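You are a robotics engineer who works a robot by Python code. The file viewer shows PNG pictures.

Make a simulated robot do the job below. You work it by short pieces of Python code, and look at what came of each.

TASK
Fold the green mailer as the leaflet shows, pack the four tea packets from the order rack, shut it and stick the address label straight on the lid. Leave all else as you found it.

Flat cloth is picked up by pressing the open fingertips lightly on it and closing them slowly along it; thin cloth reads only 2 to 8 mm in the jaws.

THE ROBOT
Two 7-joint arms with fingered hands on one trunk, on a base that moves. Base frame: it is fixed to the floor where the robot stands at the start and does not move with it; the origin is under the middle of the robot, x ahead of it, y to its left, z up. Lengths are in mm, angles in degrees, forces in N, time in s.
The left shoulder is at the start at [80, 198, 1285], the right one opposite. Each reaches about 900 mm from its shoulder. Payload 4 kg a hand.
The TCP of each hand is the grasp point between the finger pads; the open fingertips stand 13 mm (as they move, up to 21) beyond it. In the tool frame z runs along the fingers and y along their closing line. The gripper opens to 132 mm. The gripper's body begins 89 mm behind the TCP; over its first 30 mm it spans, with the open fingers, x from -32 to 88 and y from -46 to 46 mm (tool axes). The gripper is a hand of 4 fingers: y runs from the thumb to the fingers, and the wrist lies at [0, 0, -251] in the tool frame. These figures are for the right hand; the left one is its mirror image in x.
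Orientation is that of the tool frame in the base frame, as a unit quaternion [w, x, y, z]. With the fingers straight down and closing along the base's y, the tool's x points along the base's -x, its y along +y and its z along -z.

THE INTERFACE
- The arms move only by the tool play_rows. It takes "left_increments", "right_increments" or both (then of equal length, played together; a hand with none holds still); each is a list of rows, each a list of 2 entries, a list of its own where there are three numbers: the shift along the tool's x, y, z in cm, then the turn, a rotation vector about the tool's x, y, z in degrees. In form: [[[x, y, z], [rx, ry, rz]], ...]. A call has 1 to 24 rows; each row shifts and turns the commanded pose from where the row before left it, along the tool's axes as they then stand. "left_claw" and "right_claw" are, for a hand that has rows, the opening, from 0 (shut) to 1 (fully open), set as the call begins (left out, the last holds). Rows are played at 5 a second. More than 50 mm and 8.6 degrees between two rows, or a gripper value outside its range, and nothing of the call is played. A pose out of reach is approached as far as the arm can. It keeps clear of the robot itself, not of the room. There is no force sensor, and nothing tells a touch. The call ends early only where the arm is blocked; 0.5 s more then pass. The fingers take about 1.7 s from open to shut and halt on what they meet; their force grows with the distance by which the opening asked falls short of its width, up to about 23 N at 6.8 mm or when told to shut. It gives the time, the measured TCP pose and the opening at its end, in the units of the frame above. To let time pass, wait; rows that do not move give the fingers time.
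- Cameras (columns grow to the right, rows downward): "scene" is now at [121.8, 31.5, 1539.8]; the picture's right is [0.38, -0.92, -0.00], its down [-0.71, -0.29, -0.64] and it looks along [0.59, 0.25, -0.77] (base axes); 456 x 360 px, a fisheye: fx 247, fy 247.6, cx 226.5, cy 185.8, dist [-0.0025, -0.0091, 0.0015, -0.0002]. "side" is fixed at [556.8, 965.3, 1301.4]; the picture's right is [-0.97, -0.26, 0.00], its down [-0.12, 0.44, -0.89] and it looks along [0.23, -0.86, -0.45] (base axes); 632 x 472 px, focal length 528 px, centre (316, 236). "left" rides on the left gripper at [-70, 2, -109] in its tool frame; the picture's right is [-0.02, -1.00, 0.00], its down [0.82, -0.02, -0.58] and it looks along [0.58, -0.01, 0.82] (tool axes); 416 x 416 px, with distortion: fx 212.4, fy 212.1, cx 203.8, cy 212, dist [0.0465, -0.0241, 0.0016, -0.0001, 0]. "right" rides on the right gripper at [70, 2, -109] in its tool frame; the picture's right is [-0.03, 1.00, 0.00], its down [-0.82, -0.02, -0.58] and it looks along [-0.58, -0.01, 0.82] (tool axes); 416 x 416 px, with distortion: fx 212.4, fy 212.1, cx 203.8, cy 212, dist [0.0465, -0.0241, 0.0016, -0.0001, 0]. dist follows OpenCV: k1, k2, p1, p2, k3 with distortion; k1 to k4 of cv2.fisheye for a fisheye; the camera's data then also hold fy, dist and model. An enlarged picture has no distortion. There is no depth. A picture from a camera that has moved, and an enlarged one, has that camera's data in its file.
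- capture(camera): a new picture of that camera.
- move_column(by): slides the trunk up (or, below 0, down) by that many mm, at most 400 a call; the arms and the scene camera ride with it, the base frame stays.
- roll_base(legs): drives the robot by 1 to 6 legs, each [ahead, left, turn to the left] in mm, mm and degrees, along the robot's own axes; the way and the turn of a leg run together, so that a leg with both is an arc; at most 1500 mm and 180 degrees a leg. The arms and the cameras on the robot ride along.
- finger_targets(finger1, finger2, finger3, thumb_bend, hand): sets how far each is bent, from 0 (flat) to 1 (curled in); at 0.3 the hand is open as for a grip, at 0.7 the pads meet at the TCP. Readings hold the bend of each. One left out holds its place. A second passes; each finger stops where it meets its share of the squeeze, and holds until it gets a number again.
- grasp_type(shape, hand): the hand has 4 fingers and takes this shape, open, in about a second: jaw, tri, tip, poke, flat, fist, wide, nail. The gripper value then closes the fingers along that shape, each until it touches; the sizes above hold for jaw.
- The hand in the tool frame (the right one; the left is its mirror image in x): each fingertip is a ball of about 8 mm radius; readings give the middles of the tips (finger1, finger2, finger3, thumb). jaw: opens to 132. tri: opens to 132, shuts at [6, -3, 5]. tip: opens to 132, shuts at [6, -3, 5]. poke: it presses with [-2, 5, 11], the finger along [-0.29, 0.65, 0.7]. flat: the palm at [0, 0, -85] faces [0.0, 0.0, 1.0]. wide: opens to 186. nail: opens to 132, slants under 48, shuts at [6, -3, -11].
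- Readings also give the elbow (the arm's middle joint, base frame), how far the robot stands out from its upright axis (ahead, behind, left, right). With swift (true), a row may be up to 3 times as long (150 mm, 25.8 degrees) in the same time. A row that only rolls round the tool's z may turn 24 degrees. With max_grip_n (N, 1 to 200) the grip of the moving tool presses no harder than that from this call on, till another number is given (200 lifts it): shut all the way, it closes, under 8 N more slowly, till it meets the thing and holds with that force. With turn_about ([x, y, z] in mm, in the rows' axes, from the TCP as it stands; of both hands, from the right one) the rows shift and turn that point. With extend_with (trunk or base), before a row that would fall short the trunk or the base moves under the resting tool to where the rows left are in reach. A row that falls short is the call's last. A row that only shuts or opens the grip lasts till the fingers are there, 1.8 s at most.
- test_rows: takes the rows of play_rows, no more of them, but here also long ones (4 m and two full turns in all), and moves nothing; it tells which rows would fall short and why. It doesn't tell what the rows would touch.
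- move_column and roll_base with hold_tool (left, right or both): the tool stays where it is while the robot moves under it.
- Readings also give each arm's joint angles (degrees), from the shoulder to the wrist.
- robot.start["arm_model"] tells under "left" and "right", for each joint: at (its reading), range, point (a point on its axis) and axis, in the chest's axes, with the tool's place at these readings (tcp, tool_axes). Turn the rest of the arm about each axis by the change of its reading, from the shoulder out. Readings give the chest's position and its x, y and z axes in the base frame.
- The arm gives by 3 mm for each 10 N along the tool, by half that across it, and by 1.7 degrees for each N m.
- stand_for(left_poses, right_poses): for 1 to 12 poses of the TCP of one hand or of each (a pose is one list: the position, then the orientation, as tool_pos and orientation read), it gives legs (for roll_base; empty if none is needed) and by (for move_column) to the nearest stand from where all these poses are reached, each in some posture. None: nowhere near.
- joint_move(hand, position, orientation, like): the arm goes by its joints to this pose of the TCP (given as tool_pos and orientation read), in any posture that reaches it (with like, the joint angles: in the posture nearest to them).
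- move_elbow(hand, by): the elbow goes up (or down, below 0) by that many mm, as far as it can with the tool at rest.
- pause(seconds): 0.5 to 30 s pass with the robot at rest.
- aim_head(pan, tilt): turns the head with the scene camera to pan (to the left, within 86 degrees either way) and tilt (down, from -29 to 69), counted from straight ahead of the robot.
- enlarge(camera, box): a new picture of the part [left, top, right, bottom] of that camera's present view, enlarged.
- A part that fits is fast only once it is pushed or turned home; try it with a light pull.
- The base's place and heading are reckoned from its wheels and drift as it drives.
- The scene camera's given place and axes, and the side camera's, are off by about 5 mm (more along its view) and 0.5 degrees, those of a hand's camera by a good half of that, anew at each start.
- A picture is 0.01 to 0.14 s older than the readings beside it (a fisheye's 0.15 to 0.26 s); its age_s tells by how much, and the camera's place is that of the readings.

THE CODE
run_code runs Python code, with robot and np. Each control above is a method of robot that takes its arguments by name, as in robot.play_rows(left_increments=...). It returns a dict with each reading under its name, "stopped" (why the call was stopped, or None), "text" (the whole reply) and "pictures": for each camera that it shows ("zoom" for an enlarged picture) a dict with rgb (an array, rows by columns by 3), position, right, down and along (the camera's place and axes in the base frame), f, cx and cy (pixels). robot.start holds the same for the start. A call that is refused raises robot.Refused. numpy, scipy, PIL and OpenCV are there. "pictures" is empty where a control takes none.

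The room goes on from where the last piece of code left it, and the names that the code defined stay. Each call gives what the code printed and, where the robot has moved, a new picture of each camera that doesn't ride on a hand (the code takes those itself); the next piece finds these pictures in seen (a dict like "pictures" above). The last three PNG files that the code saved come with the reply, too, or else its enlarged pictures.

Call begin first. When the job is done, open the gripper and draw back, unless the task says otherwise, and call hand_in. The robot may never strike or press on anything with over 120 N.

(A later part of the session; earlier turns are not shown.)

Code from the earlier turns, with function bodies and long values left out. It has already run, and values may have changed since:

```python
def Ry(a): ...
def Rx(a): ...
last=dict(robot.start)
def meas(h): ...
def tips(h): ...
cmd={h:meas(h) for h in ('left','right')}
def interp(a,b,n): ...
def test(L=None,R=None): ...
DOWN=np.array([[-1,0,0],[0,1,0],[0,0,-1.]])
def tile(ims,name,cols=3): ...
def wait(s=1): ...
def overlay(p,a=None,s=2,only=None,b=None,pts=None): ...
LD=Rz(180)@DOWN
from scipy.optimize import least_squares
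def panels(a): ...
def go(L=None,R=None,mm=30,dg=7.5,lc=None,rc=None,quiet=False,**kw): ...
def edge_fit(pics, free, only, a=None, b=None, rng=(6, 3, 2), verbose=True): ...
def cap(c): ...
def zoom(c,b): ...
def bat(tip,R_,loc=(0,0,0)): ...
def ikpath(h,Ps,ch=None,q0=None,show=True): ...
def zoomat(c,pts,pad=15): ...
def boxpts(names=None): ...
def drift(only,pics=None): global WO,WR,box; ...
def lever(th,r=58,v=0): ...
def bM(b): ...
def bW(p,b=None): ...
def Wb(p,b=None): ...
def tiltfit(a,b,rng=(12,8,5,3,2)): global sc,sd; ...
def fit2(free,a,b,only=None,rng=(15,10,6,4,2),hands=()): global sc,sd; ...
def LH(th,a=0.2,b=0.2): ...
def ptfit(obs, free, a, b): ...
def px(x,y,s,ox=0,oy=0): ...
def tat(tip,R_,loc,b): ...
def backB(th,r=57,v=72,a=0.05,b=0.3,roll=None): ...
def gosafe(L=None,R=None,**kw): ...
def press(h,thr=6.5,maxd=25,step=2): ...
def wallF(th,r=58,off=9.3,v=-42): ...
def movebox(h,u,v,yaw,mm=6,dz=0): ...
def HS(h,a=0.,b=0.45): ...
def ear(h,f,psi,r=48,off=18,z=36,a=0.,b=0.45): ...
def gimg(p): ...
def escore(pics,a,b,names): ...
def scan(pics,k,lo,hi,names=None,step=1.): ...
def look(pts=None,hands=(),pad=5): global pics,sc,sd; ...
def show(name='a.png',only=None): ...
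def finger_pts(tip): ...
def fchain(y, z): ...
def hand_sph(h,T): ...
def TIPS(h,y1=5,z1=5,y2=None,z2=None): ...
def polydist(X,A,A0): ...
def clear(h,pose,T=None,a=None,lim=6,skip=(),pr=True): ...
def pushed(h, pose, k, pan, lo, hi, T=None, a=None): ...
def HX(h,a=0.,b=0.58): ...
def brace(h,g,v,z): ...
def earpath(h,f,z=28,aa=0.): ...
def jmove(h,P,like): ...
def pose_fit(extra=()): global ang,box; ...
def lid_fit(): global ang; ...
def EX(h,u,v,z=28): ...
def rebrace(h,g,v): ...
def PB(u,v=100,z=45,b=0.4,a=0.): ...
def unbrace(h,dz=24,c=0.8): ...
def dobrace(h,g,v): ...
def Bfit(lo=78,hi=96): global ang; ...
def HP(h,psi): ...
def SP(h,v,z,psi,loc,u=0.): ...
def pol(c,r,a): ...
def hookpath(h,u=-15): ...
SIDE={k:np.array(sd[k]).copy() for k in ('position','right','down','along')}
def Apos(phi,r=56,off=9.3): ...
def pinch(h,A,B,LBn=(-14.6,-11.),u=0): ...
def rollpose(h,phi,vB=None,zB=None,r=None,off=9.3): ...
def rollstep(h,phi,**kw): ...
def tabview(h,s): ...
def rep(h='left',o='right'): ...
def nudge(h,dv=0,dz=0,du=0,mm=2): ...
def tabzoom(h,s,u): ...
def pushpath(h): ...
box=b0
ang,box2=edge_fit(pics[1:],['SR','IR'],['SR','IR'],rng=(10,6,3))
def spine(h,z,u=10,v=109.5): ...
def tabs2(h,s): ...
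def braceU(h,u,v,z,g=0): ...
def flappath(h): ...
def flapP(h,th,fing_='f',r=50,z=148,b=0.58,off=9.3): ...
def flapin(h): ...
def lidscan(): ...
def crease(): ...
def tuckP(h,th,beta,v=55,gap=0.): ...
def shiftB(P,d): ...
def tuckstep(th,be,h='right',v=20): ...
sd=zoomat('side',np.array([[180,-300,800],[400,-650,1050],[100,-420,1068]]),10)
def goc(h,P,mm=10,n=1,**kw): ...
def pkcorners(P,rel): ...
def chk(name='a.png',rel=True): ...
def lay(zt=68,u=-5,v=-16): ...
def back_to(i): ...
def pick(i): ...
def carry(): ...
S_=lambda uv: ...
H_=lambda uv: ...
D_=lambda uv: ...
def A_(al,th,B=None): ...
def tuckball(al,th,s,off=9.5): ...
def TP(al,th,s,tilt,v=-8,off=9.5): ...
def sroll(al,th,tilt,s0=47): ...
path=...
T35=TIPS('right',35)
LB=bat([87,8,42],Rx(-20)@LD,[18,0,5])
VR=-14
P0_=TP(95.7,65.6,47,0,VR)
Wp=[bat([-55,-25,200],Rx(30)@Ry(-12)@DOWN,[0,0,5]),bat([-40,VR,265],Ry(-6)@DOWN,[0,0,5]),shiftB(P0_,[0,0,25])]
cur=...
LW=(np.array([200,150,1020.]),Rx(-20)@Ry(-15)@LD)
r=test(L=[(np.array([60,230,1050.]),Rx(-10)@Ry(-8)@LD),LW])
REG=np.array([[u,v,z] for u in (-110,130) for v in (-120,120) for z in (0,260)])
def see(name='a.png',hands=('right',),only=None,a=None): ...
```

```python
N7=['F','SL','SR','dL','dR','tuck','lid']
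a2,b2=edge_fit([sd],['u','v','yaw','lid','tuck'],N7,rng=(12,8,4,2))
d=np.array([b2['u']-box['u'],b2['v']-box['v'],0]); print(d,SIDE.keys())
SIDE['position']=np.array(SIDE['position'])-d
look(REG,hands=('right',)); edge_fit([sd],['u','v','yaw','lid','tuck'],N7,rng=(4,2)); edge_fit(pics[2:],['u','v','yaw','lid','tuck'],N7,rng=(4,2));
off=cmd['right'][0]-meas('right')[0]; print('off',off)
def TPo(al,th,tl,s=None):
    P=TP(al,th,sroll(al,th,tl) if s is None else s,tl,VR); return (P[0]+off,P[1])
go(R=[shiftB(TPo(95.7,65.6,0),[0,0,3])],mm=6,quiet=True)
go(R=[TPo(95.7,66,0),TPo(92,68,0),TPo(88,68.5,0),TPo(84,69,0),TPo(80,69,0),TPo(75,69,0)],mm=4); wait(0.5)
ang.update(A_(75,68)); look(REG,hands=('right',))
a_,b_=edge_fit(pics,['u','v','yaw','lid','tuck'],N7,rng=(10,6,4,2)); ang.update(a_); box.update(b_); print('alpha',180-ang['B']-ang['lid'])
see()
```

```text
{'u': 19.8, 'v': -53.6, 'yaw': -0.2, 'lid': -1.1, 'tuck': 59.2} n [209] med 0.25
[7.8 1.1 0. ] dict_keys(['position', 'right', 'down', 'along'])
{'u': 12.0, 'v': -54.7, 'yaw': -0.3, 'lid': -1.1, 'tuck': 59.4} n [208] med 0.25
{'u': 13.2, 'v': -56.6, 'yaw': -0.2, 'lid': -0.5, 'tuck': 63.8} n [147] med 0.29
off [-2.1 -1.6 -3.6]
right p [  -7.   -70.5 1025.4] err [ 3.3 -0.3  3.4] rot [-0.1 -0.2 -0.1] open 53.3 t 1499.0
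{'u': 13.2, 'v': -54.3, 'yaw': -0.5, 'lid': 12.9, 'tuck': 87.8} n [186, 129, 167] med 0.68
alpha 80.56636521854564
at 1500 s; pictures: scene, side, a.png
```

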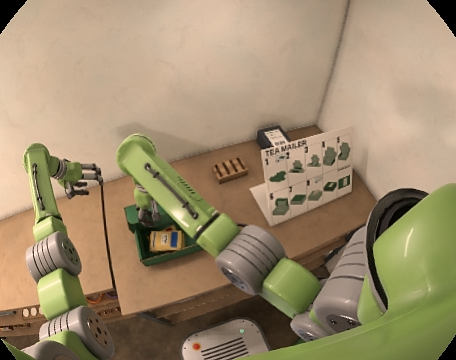

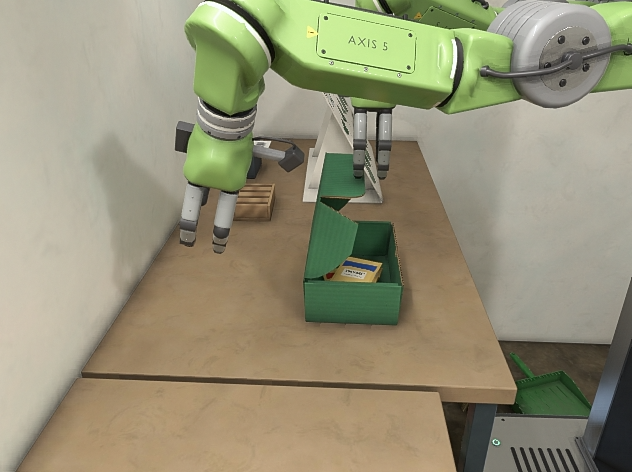

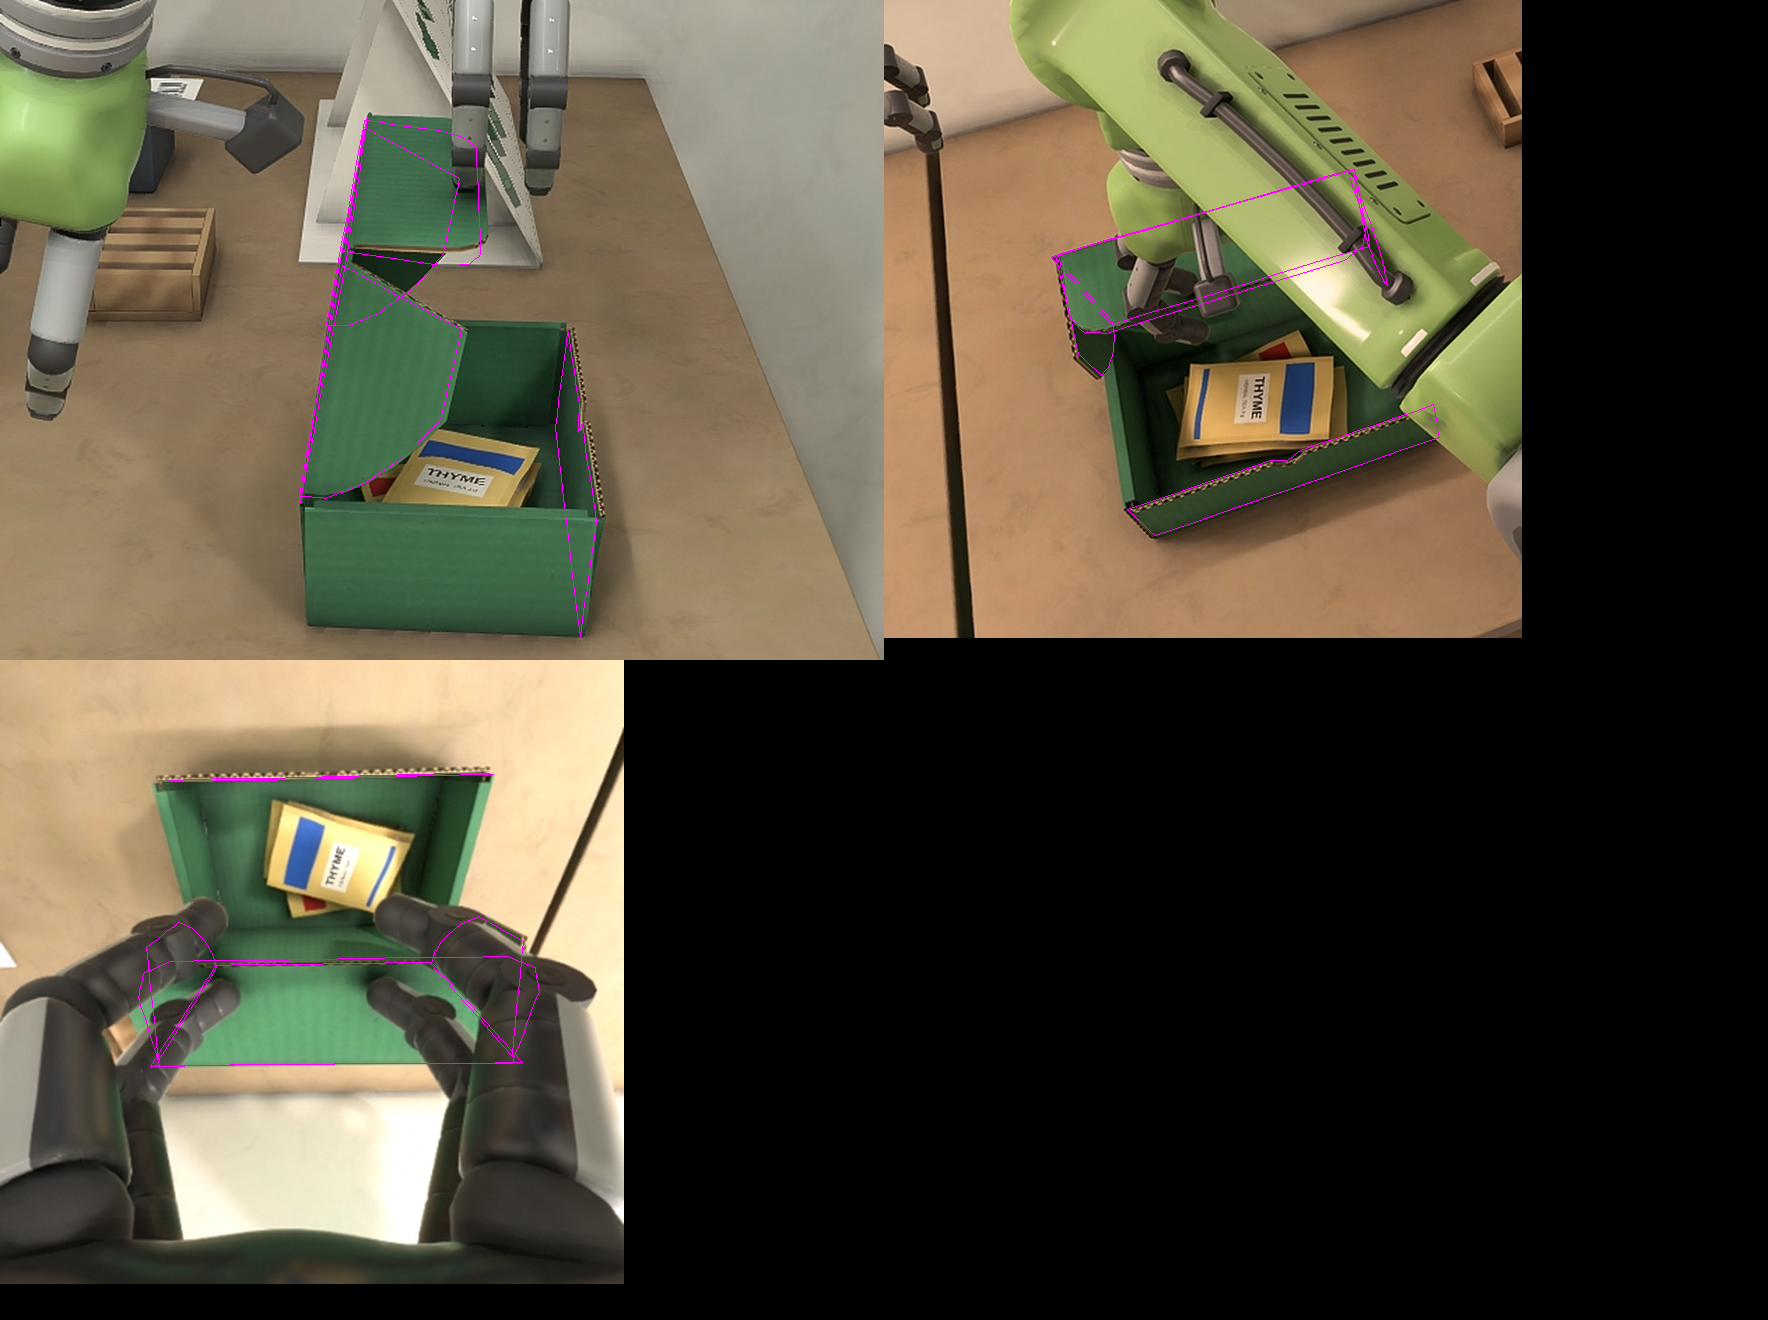

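```python
ang.update(tuck=81)
zs=zoomat('side',bW(np.array([[u,v,z] for u in (-30,90) for v in (-100,105) for z in (170,240)])),4)
zl=zoomat('side',bW(np.array([[u,v,z] for u in (0,90) for v in (105,) for z in (50,130)])),4)
zc=zoomat('scene',bW(np.array([[u,v,z] for u in (0,90) for v in (80,120) for z in (50,130)])),4)
zr=zoomat('side',bW(np.array([[u,v,z] for u in (0,90) for v in (-105,) for z in (50,130)])),4)
pl=cap('left')
tile([overlay(zs,s=1,only=['tuck','lid'],pts=tips('right')),zl,zc,zr,pl],'a.png',3)
print(Wb(tips('right')))
```

```text
[[-38.3  18.6 216.9]
 [ -1.9  18.7 217.7]
 [ -1.8 -51.5 218.7]
 [-37.2 -51.4 217. ]]
at 1500 s; pictures: a.png
```

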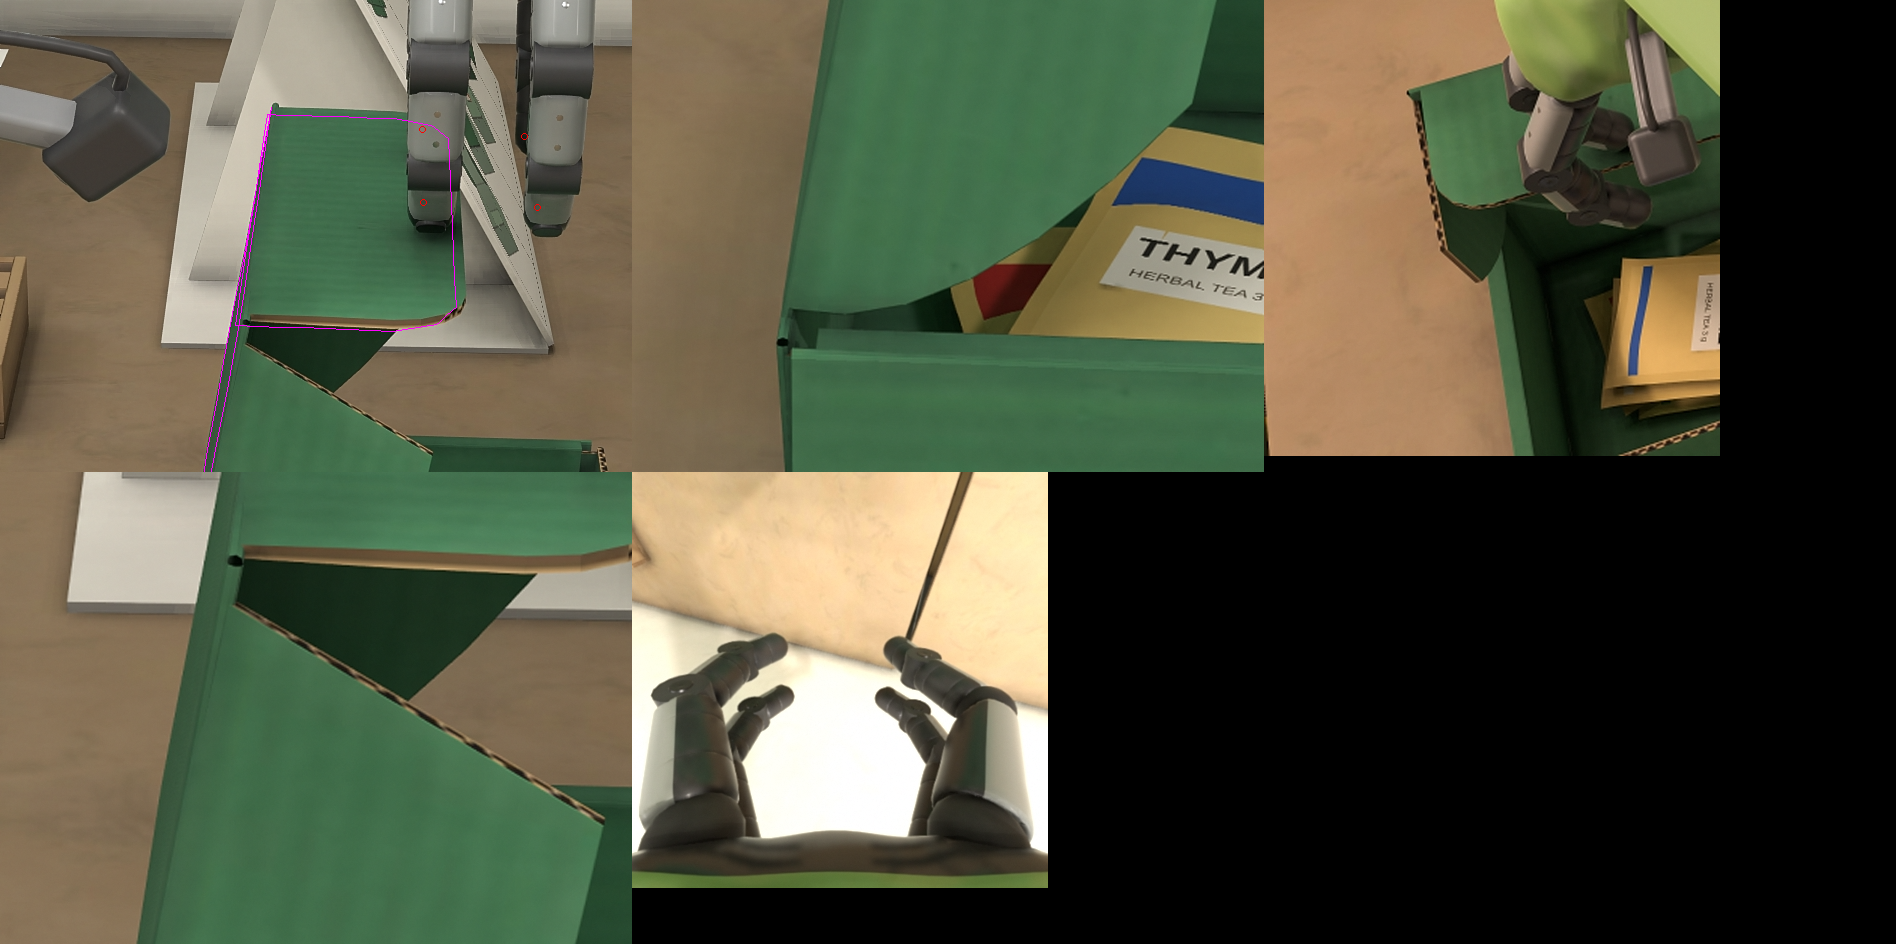

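```python
box.update(u=12.5,v=-54.7,yaw=-0.4)
def solve_state(al):
    # given lid elevation, find tuck angle and s from the far fingertips
    c=Wb(tips('right')[[1,2]]).mean(0)
    f=lambda x:(tuckball(al,x[0],x[1])[0]-c)[[0,2]]
    return least_squares(f,[80,50]).x
def fit_lid(rng=(8,5,3,2),hands=('right',)):
    look(REG,hands=hands)
    a_,b_=edge_fit(pics,['u','v','yaw','lid'],['F','SL','SR','dL','dR','lid'],rng=rng); ang.update(a_); box.update(b_)
    al=180-ang['B']-ang['lid']; th,s=solve_state(al); ang['tuck']=th; print('alpha %.1f theta %.1f s %.1f'%(al,th,s)); return al,th,s
al,th,s=fit_lid()
def step_to(al0,th0,s0,tl0,al1,th1,tl1,mm=4):
    off=cmd['right'][0]-TP(al0,th0,s0,tl0,VR)[0]; n=int(max(abs(al1-al0)/3,abs(th1-th0)/5,1))+1; W=[]
    for t in np.arange(1,n+1)/n:
        a=al0+(al1-al0)*t; b=th0+(th1-th0)*t; c=tl0+(tl1-tl0)*t
        ss=s0-8*np.radians((al0-th0)-(a-b)-(c-tl0)); P=TP(a,b,ss,c,VR); W.append((P[0]+off,P[1]))
    go(R=W,mm=mm,dg=2); wait(0.5); ang.update(A_(al1,th1)); print('expect s',round(ss,1))
step_to(al,th,s,0,67,81,0); al,th,s=fit_lid(); see()
```

```text
{'u': 13.2, 'v': -54.4, 'yaw': -0.6, 'lid': 12.8} n [183, 115, 148] med 0.72
alpha 80.7 theta 79.0 s 56.0
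right p [ -38.6  -71.  1001.3] err [ 2.4 -1.2  3.5] rot [-0.  -0.1  0.1] open 53.4 t 1502.0
expect s 53.9
{'u': 12.2, 'v': -54.3, 'yaw': -0.2, 'lid': 26.4} n [139, 80, 60] med 0.71
alpha 67.1 theta 81.0 s 54.2
at 1502 s; pictures: scene, side, a.png
```

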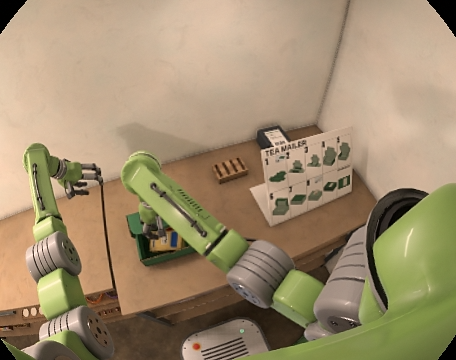

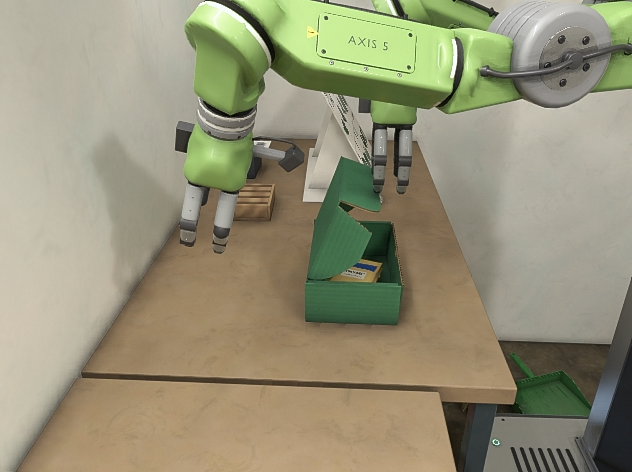

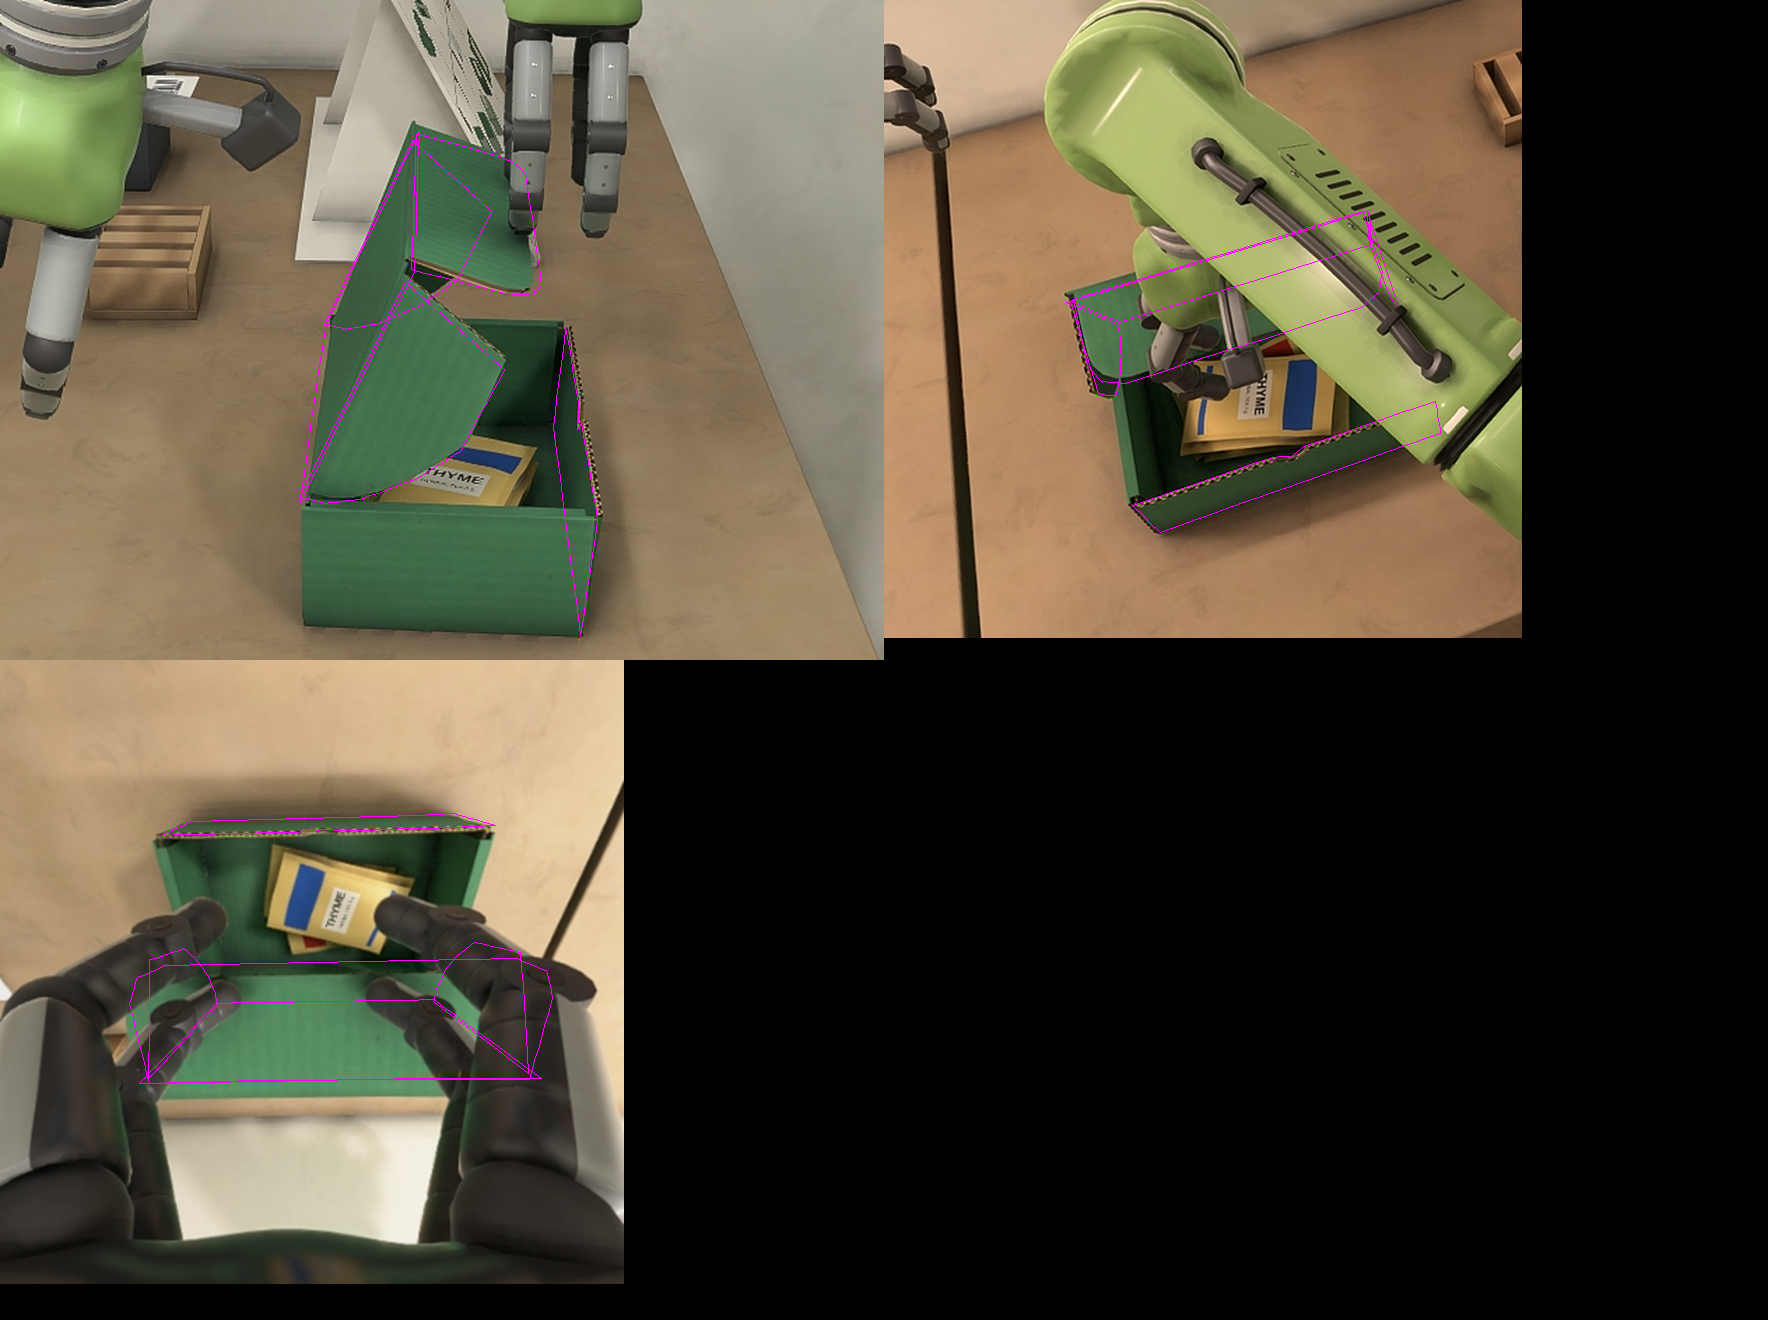

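```python
a0=dict(ang); a0.update(B=90,lid=19,tuck=84)
zs=zoomat('side',bW(np.array([[u,v,z] for u in (-60,90) for v in (-100,105) for z in (60,220)])),4)
a_,b_=edge_fit([zs,pics[0],pics[2]],['B','lid','tuck'],['lid','tuck','B'],a=a0,rng=(5,3,2))
ang.update(a_); al=180-ang['B']-ang['lid']; print(al, solve_state(al))
zh=zoom('right',[70,130,340,330])
tile([overlay(zs,s=1.5,only=['tuck','lid','dL','B'],pts=tips('right')),overlay(zh,s=2,only=['tuck'],pts=tips('right'))],'a.png',2)
```

```text
{'B': 89.4, 'lid': 18.7, 'tuck': 80.8} n [82, 84, 64] med 0.18
71.8844834300869 [87.9 62.2]
at 1502 s; pictures: a.png
```

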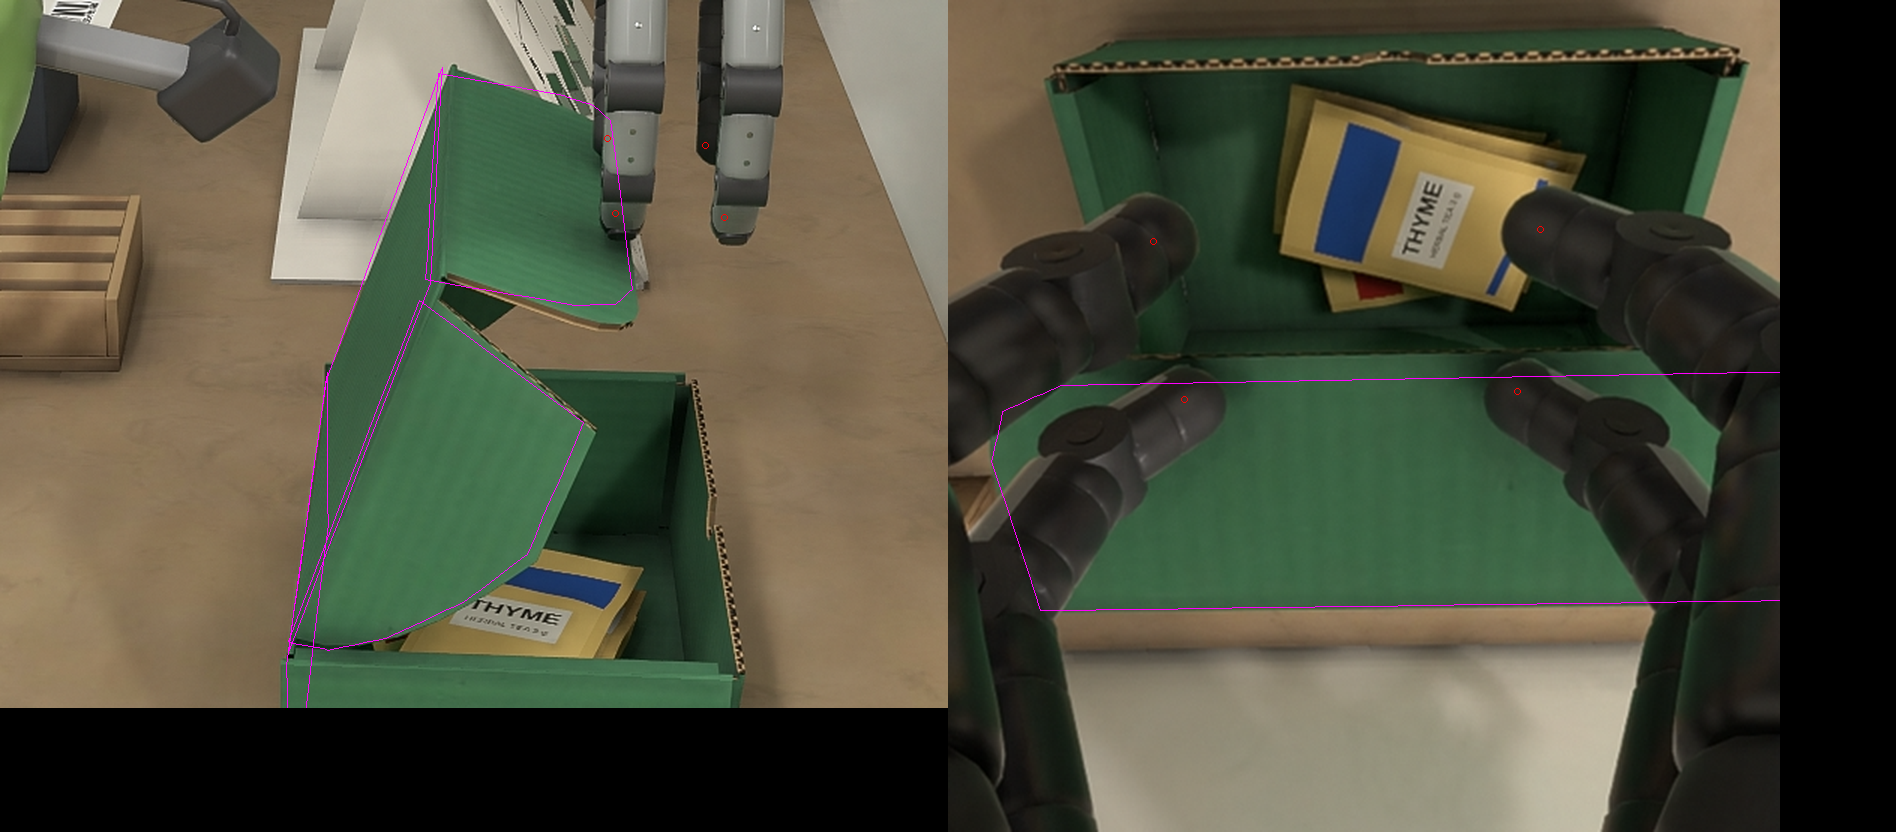

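```python
ang.update(B=89.6); ang.update(A_(71.3,86.5)); print(solve_state(71.3))
def lidball(al,d,off=9.5):
    P=panels(A_(al,ang['tuck']))['lid']; r=(P[0]+P[3])/2; t=(P[1]+P[2])/2; e=(t-r)/np.linalg.norm(t-r); n=np.array([e[2],0,-e[0]])
    return r+d*e+off*n
RL=Rx(-22)@LD; VL=32
def LP(al,d=120,off=9.5): return bat(lidball(al,d,off)+[0,VL,0],RL,[-18,0,5])
T5=TIPS('left',6)
for al in (71,60,45,30,13): print(al,end=' '); clear('left',LP(al),T5,a=A_(al,70),lim=12)
WL=[(np.array([150,60,1030.]),Rx(-22)@Ry(-7)@LD),LP(71.3,120,45),LP(71.3,120,18)]
r=test(L=WL+[LP(a) for a in (70,60,45)])
ikpath('left',WL+[LP(a) for a in (70,45,13)])
if 'every row' in r['text']:
    go(L=WL[:2],mm=25,lc=0.0,quiet=True); goc('left',WL[2],mm=10)
    see(hands=('right','left'))
```

```text
[87.3 60.6]
71   lid -1.8 f4distTIP [ 35.  38. 181.] [-0.9  0.  -0.3]; tuck 3.7 f4mid [ 27.  79. 203.] [-1.   0.  -0.1]
60   lid -2.2 f4distTIP [ 14.  38. 171.] [-0.9 -0.  -0.5]; tuck 6.8 f4mid [  3.  76. 191.] [-1.   0.  -0.1]
45   lid -2.7 f4distTIP [-11.  38. 153.] [-0.7  0.  -0.7]; tuck 10.1 f4mid [-27.  69. 169.] [-1.   0.  -0.1]
30   lid -3.0 f4distTIP [-30.  38. 129.] [-0.5  0.  -0.9]; tuck 12.0 f4mid [-49.  62. 140.] [-1.  -0.  -0.1]
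13   lid -3.3 f4distTIP [-43.  38.  96.] [-0.2 -0.  -1. ]
every row is in reach
left fingertips at the last pose, as now bent (base frame): [[685.0, 186.0, 976.0], [720.0, 195.0, 975.0], [706.0, 258.0, 949.0], [671.0, 252.0, 949.0]]
[   5.   26.   52.   24.   63. -119.  -50.] e 0.2 J3 [-357.  111. 1231.] J4 [-186.  126. 1232.] J6 [ 119.  153. 1261.]
[  -4.   21.   56.   23.   64. -121.  -42.] e 0.2 J3 [-371.  101. 1224.] J4 [-200.   91. 1221.] J6 [ 106.   73. 1237.]
[  -4.   12.   63.   26.   65. -122.  -41.] e 0.0 J3 [-396.  103. 1217.] J4 [-225.   92. 1207.] J6 [  81.   74. 1228.]
[  -4.    8.   65.   28.   65. -123.  -40.] e 0.3 J3 [-406.  103. 1215.] J4 [-235.   93. 1202.] J6 [  70.   74. 1225.]
[  -4.   -6.   72.   35.   64. -122.  -40.] e 0.0 J3 [-449.  106. 1215.] J4 [-281.   94. 1178.] J6 [  24.   74. 1200.]
[  -4.  -15.   69.   42.   60. -115.  -46.] e 0.1 J3 [-475.  108. 1220.] J4 [-318.   96. 1150.] J6 [ -12.   74. 1144.]
left at [ 81.3 -21.4 995.5] resid [ 0.6 -0.8  0.1]
at 1507 s; pictures: scene, side, a.png
```

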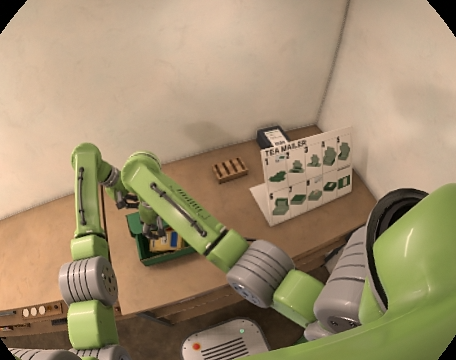

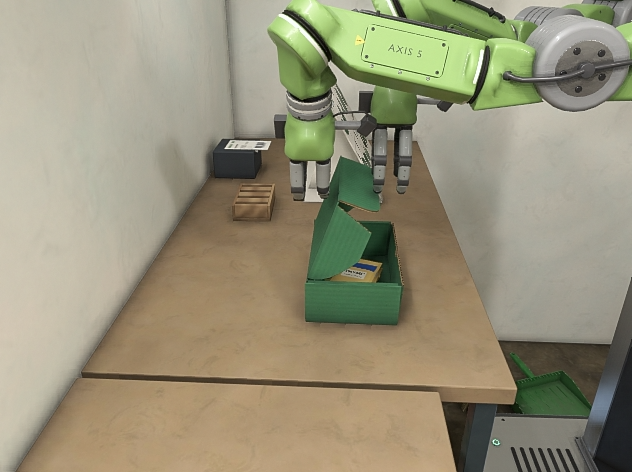

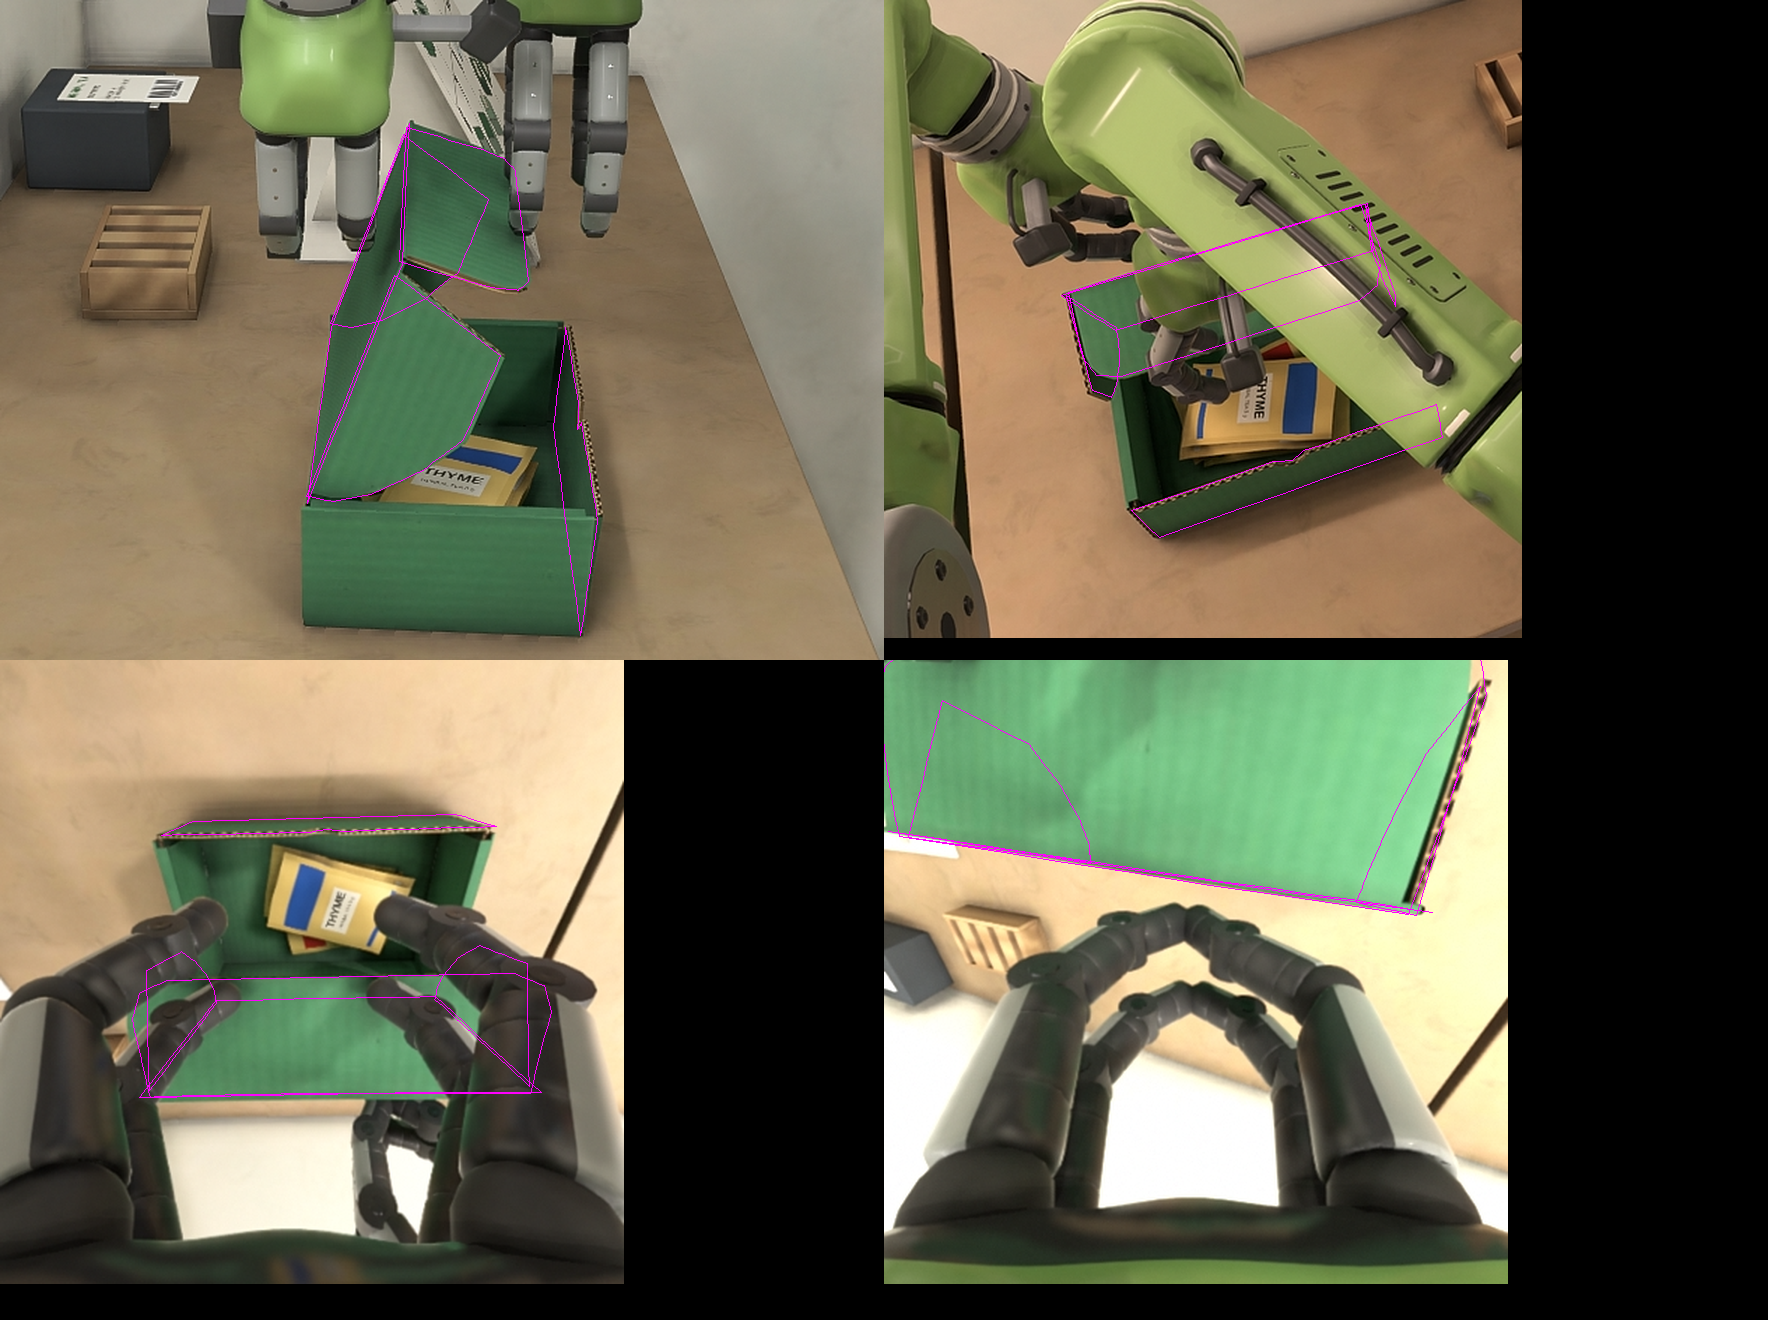

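```python
offL=cmd['left'][0]-LP(71.3,120,18)[0]; offR=cmd['right'][0]-TP(71.3,87.3,60.6,0,VR)[0]; print(offL,offR)
o_=lambda P,o:(P[0]+o,P[1])
go(L=[o_(LP(71.3,120,10.5),offL)],mm=3,quiet=True)
def both(seq,mm=4):
    go(L=[o_(LP(a,d,10.5),offL) for a,t,s,tl,d in seq],R=[o_(TP(a,t,s,tl,VR),offR) for a,t,s,tl,d in seq],mm=mm,dg=2); wait(0.5)
    ang.update(A_(seq[-1][0],seq[-1][1]))
both([(68,85.5,57,0,119.5),(64,84,54,0,119),(60,83,52,0,118.5),(56,82,50,0,118)])
look(REG,hands=('right','left'))
a_,b_=edge_fit(pics,['u','v','yaw','lid'],['F','SL','SR','dL','dR','lid','B'],rng=(5,3,2))
zl=zoomat('side',bW(np.array([[u,v,z] for u in (-20,90) for v in (105,) for z in (50,130)])),4)
tile([overlay(p,s=1.2 if i<2 else 1.3,only=['lid','tuck','F','dL','dR']) for i,p in enumerate(pics[:3])]+[zl],'a.png',2)
```

```text
[ 1.2  2.2 -0.4] [-2.5 -1.8 -3.8]
left p [ 44.3 -21.2 979.9] err [-1.9 -3.   1. ] rot [ 0.2  0.1 -0.2] open 0.0 t 1510.7
right p [-61.6 -70.5 979.3] err [ 1.2 -0.7  3.9] rot [-0.1 -0.1  0. ] open 53.0 t 1510.7
{'u': 11.4, 'v': -55.4, 'yaw': 0.2, 'lid': 34.3} n [186, 116, 88, 88] med 0.58
at 1511 s; pictures: scene, side, a.png
```

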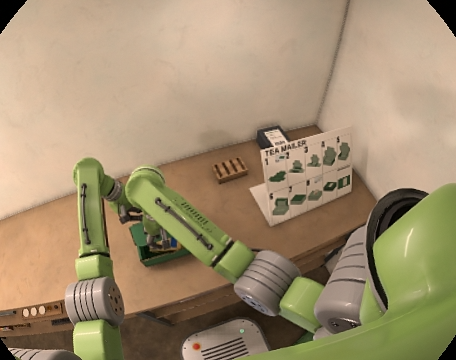

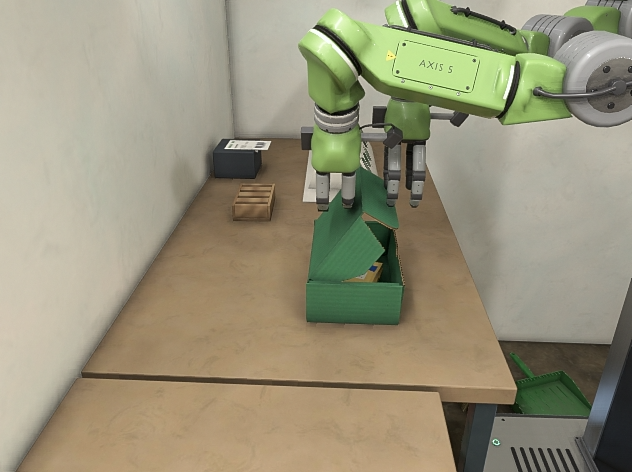

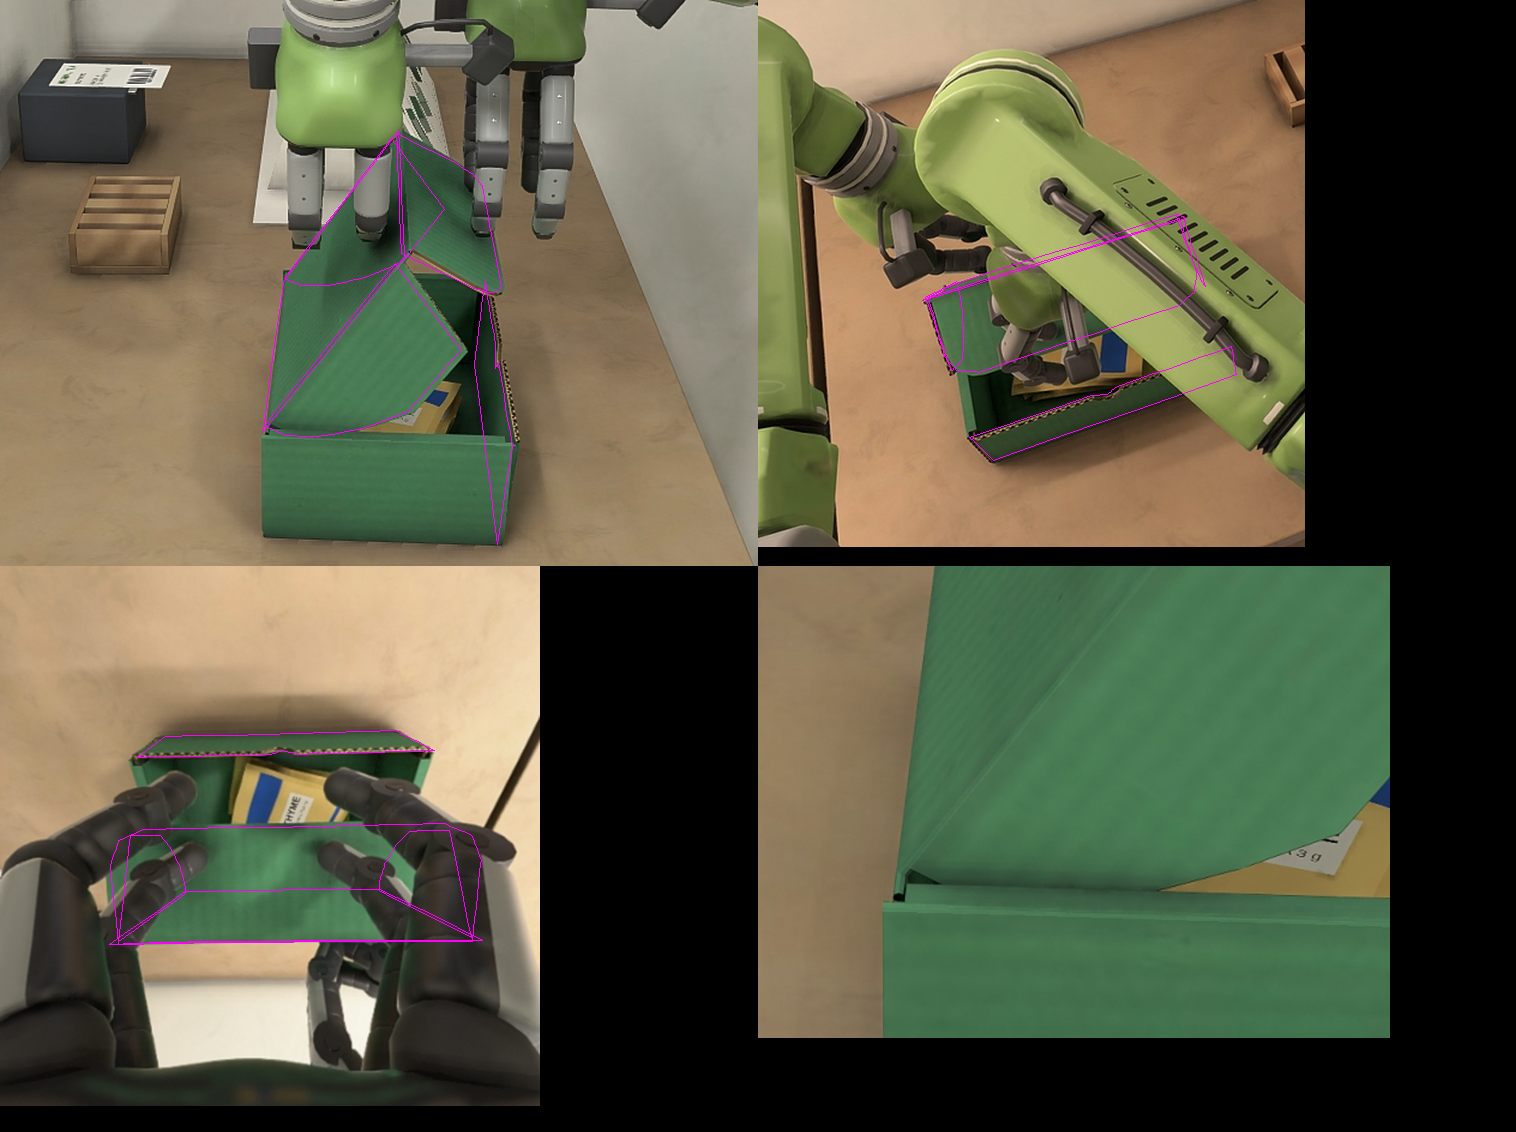

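```python
box.update(u=11.8,v=-55,yaw=0)
both([(52,81,49,1,117.5),(48,80,48,3,117),(44,78,47,5,116.5),(40,76,46,6,116),(36,74,45,7,115.5)])
look(REG,hands=('right','left'))
a_,b_=edge_fit(pics,['u','v','yaw','lid'],['F','SL','SR','dL','dR','lid','B'],rng=(5,3,2))
tile([overlay(p,s=1.2 if i<2 else 1.3,only=['lid','tuck','F','dL','dR']) for i,p in enumerate(pics)],'a.png',2)
```

```text
left p [ 13.2 -21.4 951.6] err [-2.8 -2.5  0.3] rot [ 0.2  0.2 -0.3] open 0.0 t 1514.9
right p [-88.9 -70.7 936. ] err [1.8 0.1 3.6] rot [-0.1  0.2  0.2] open 53.4 t 1514.9
{'u': 11.0, 'v': -55.3, 'yaw': 0.6, 'lid': 54.7} n [177, 97, 87, 75] med 0.64
at 1516 s; pictures: scene, side, a.png
```

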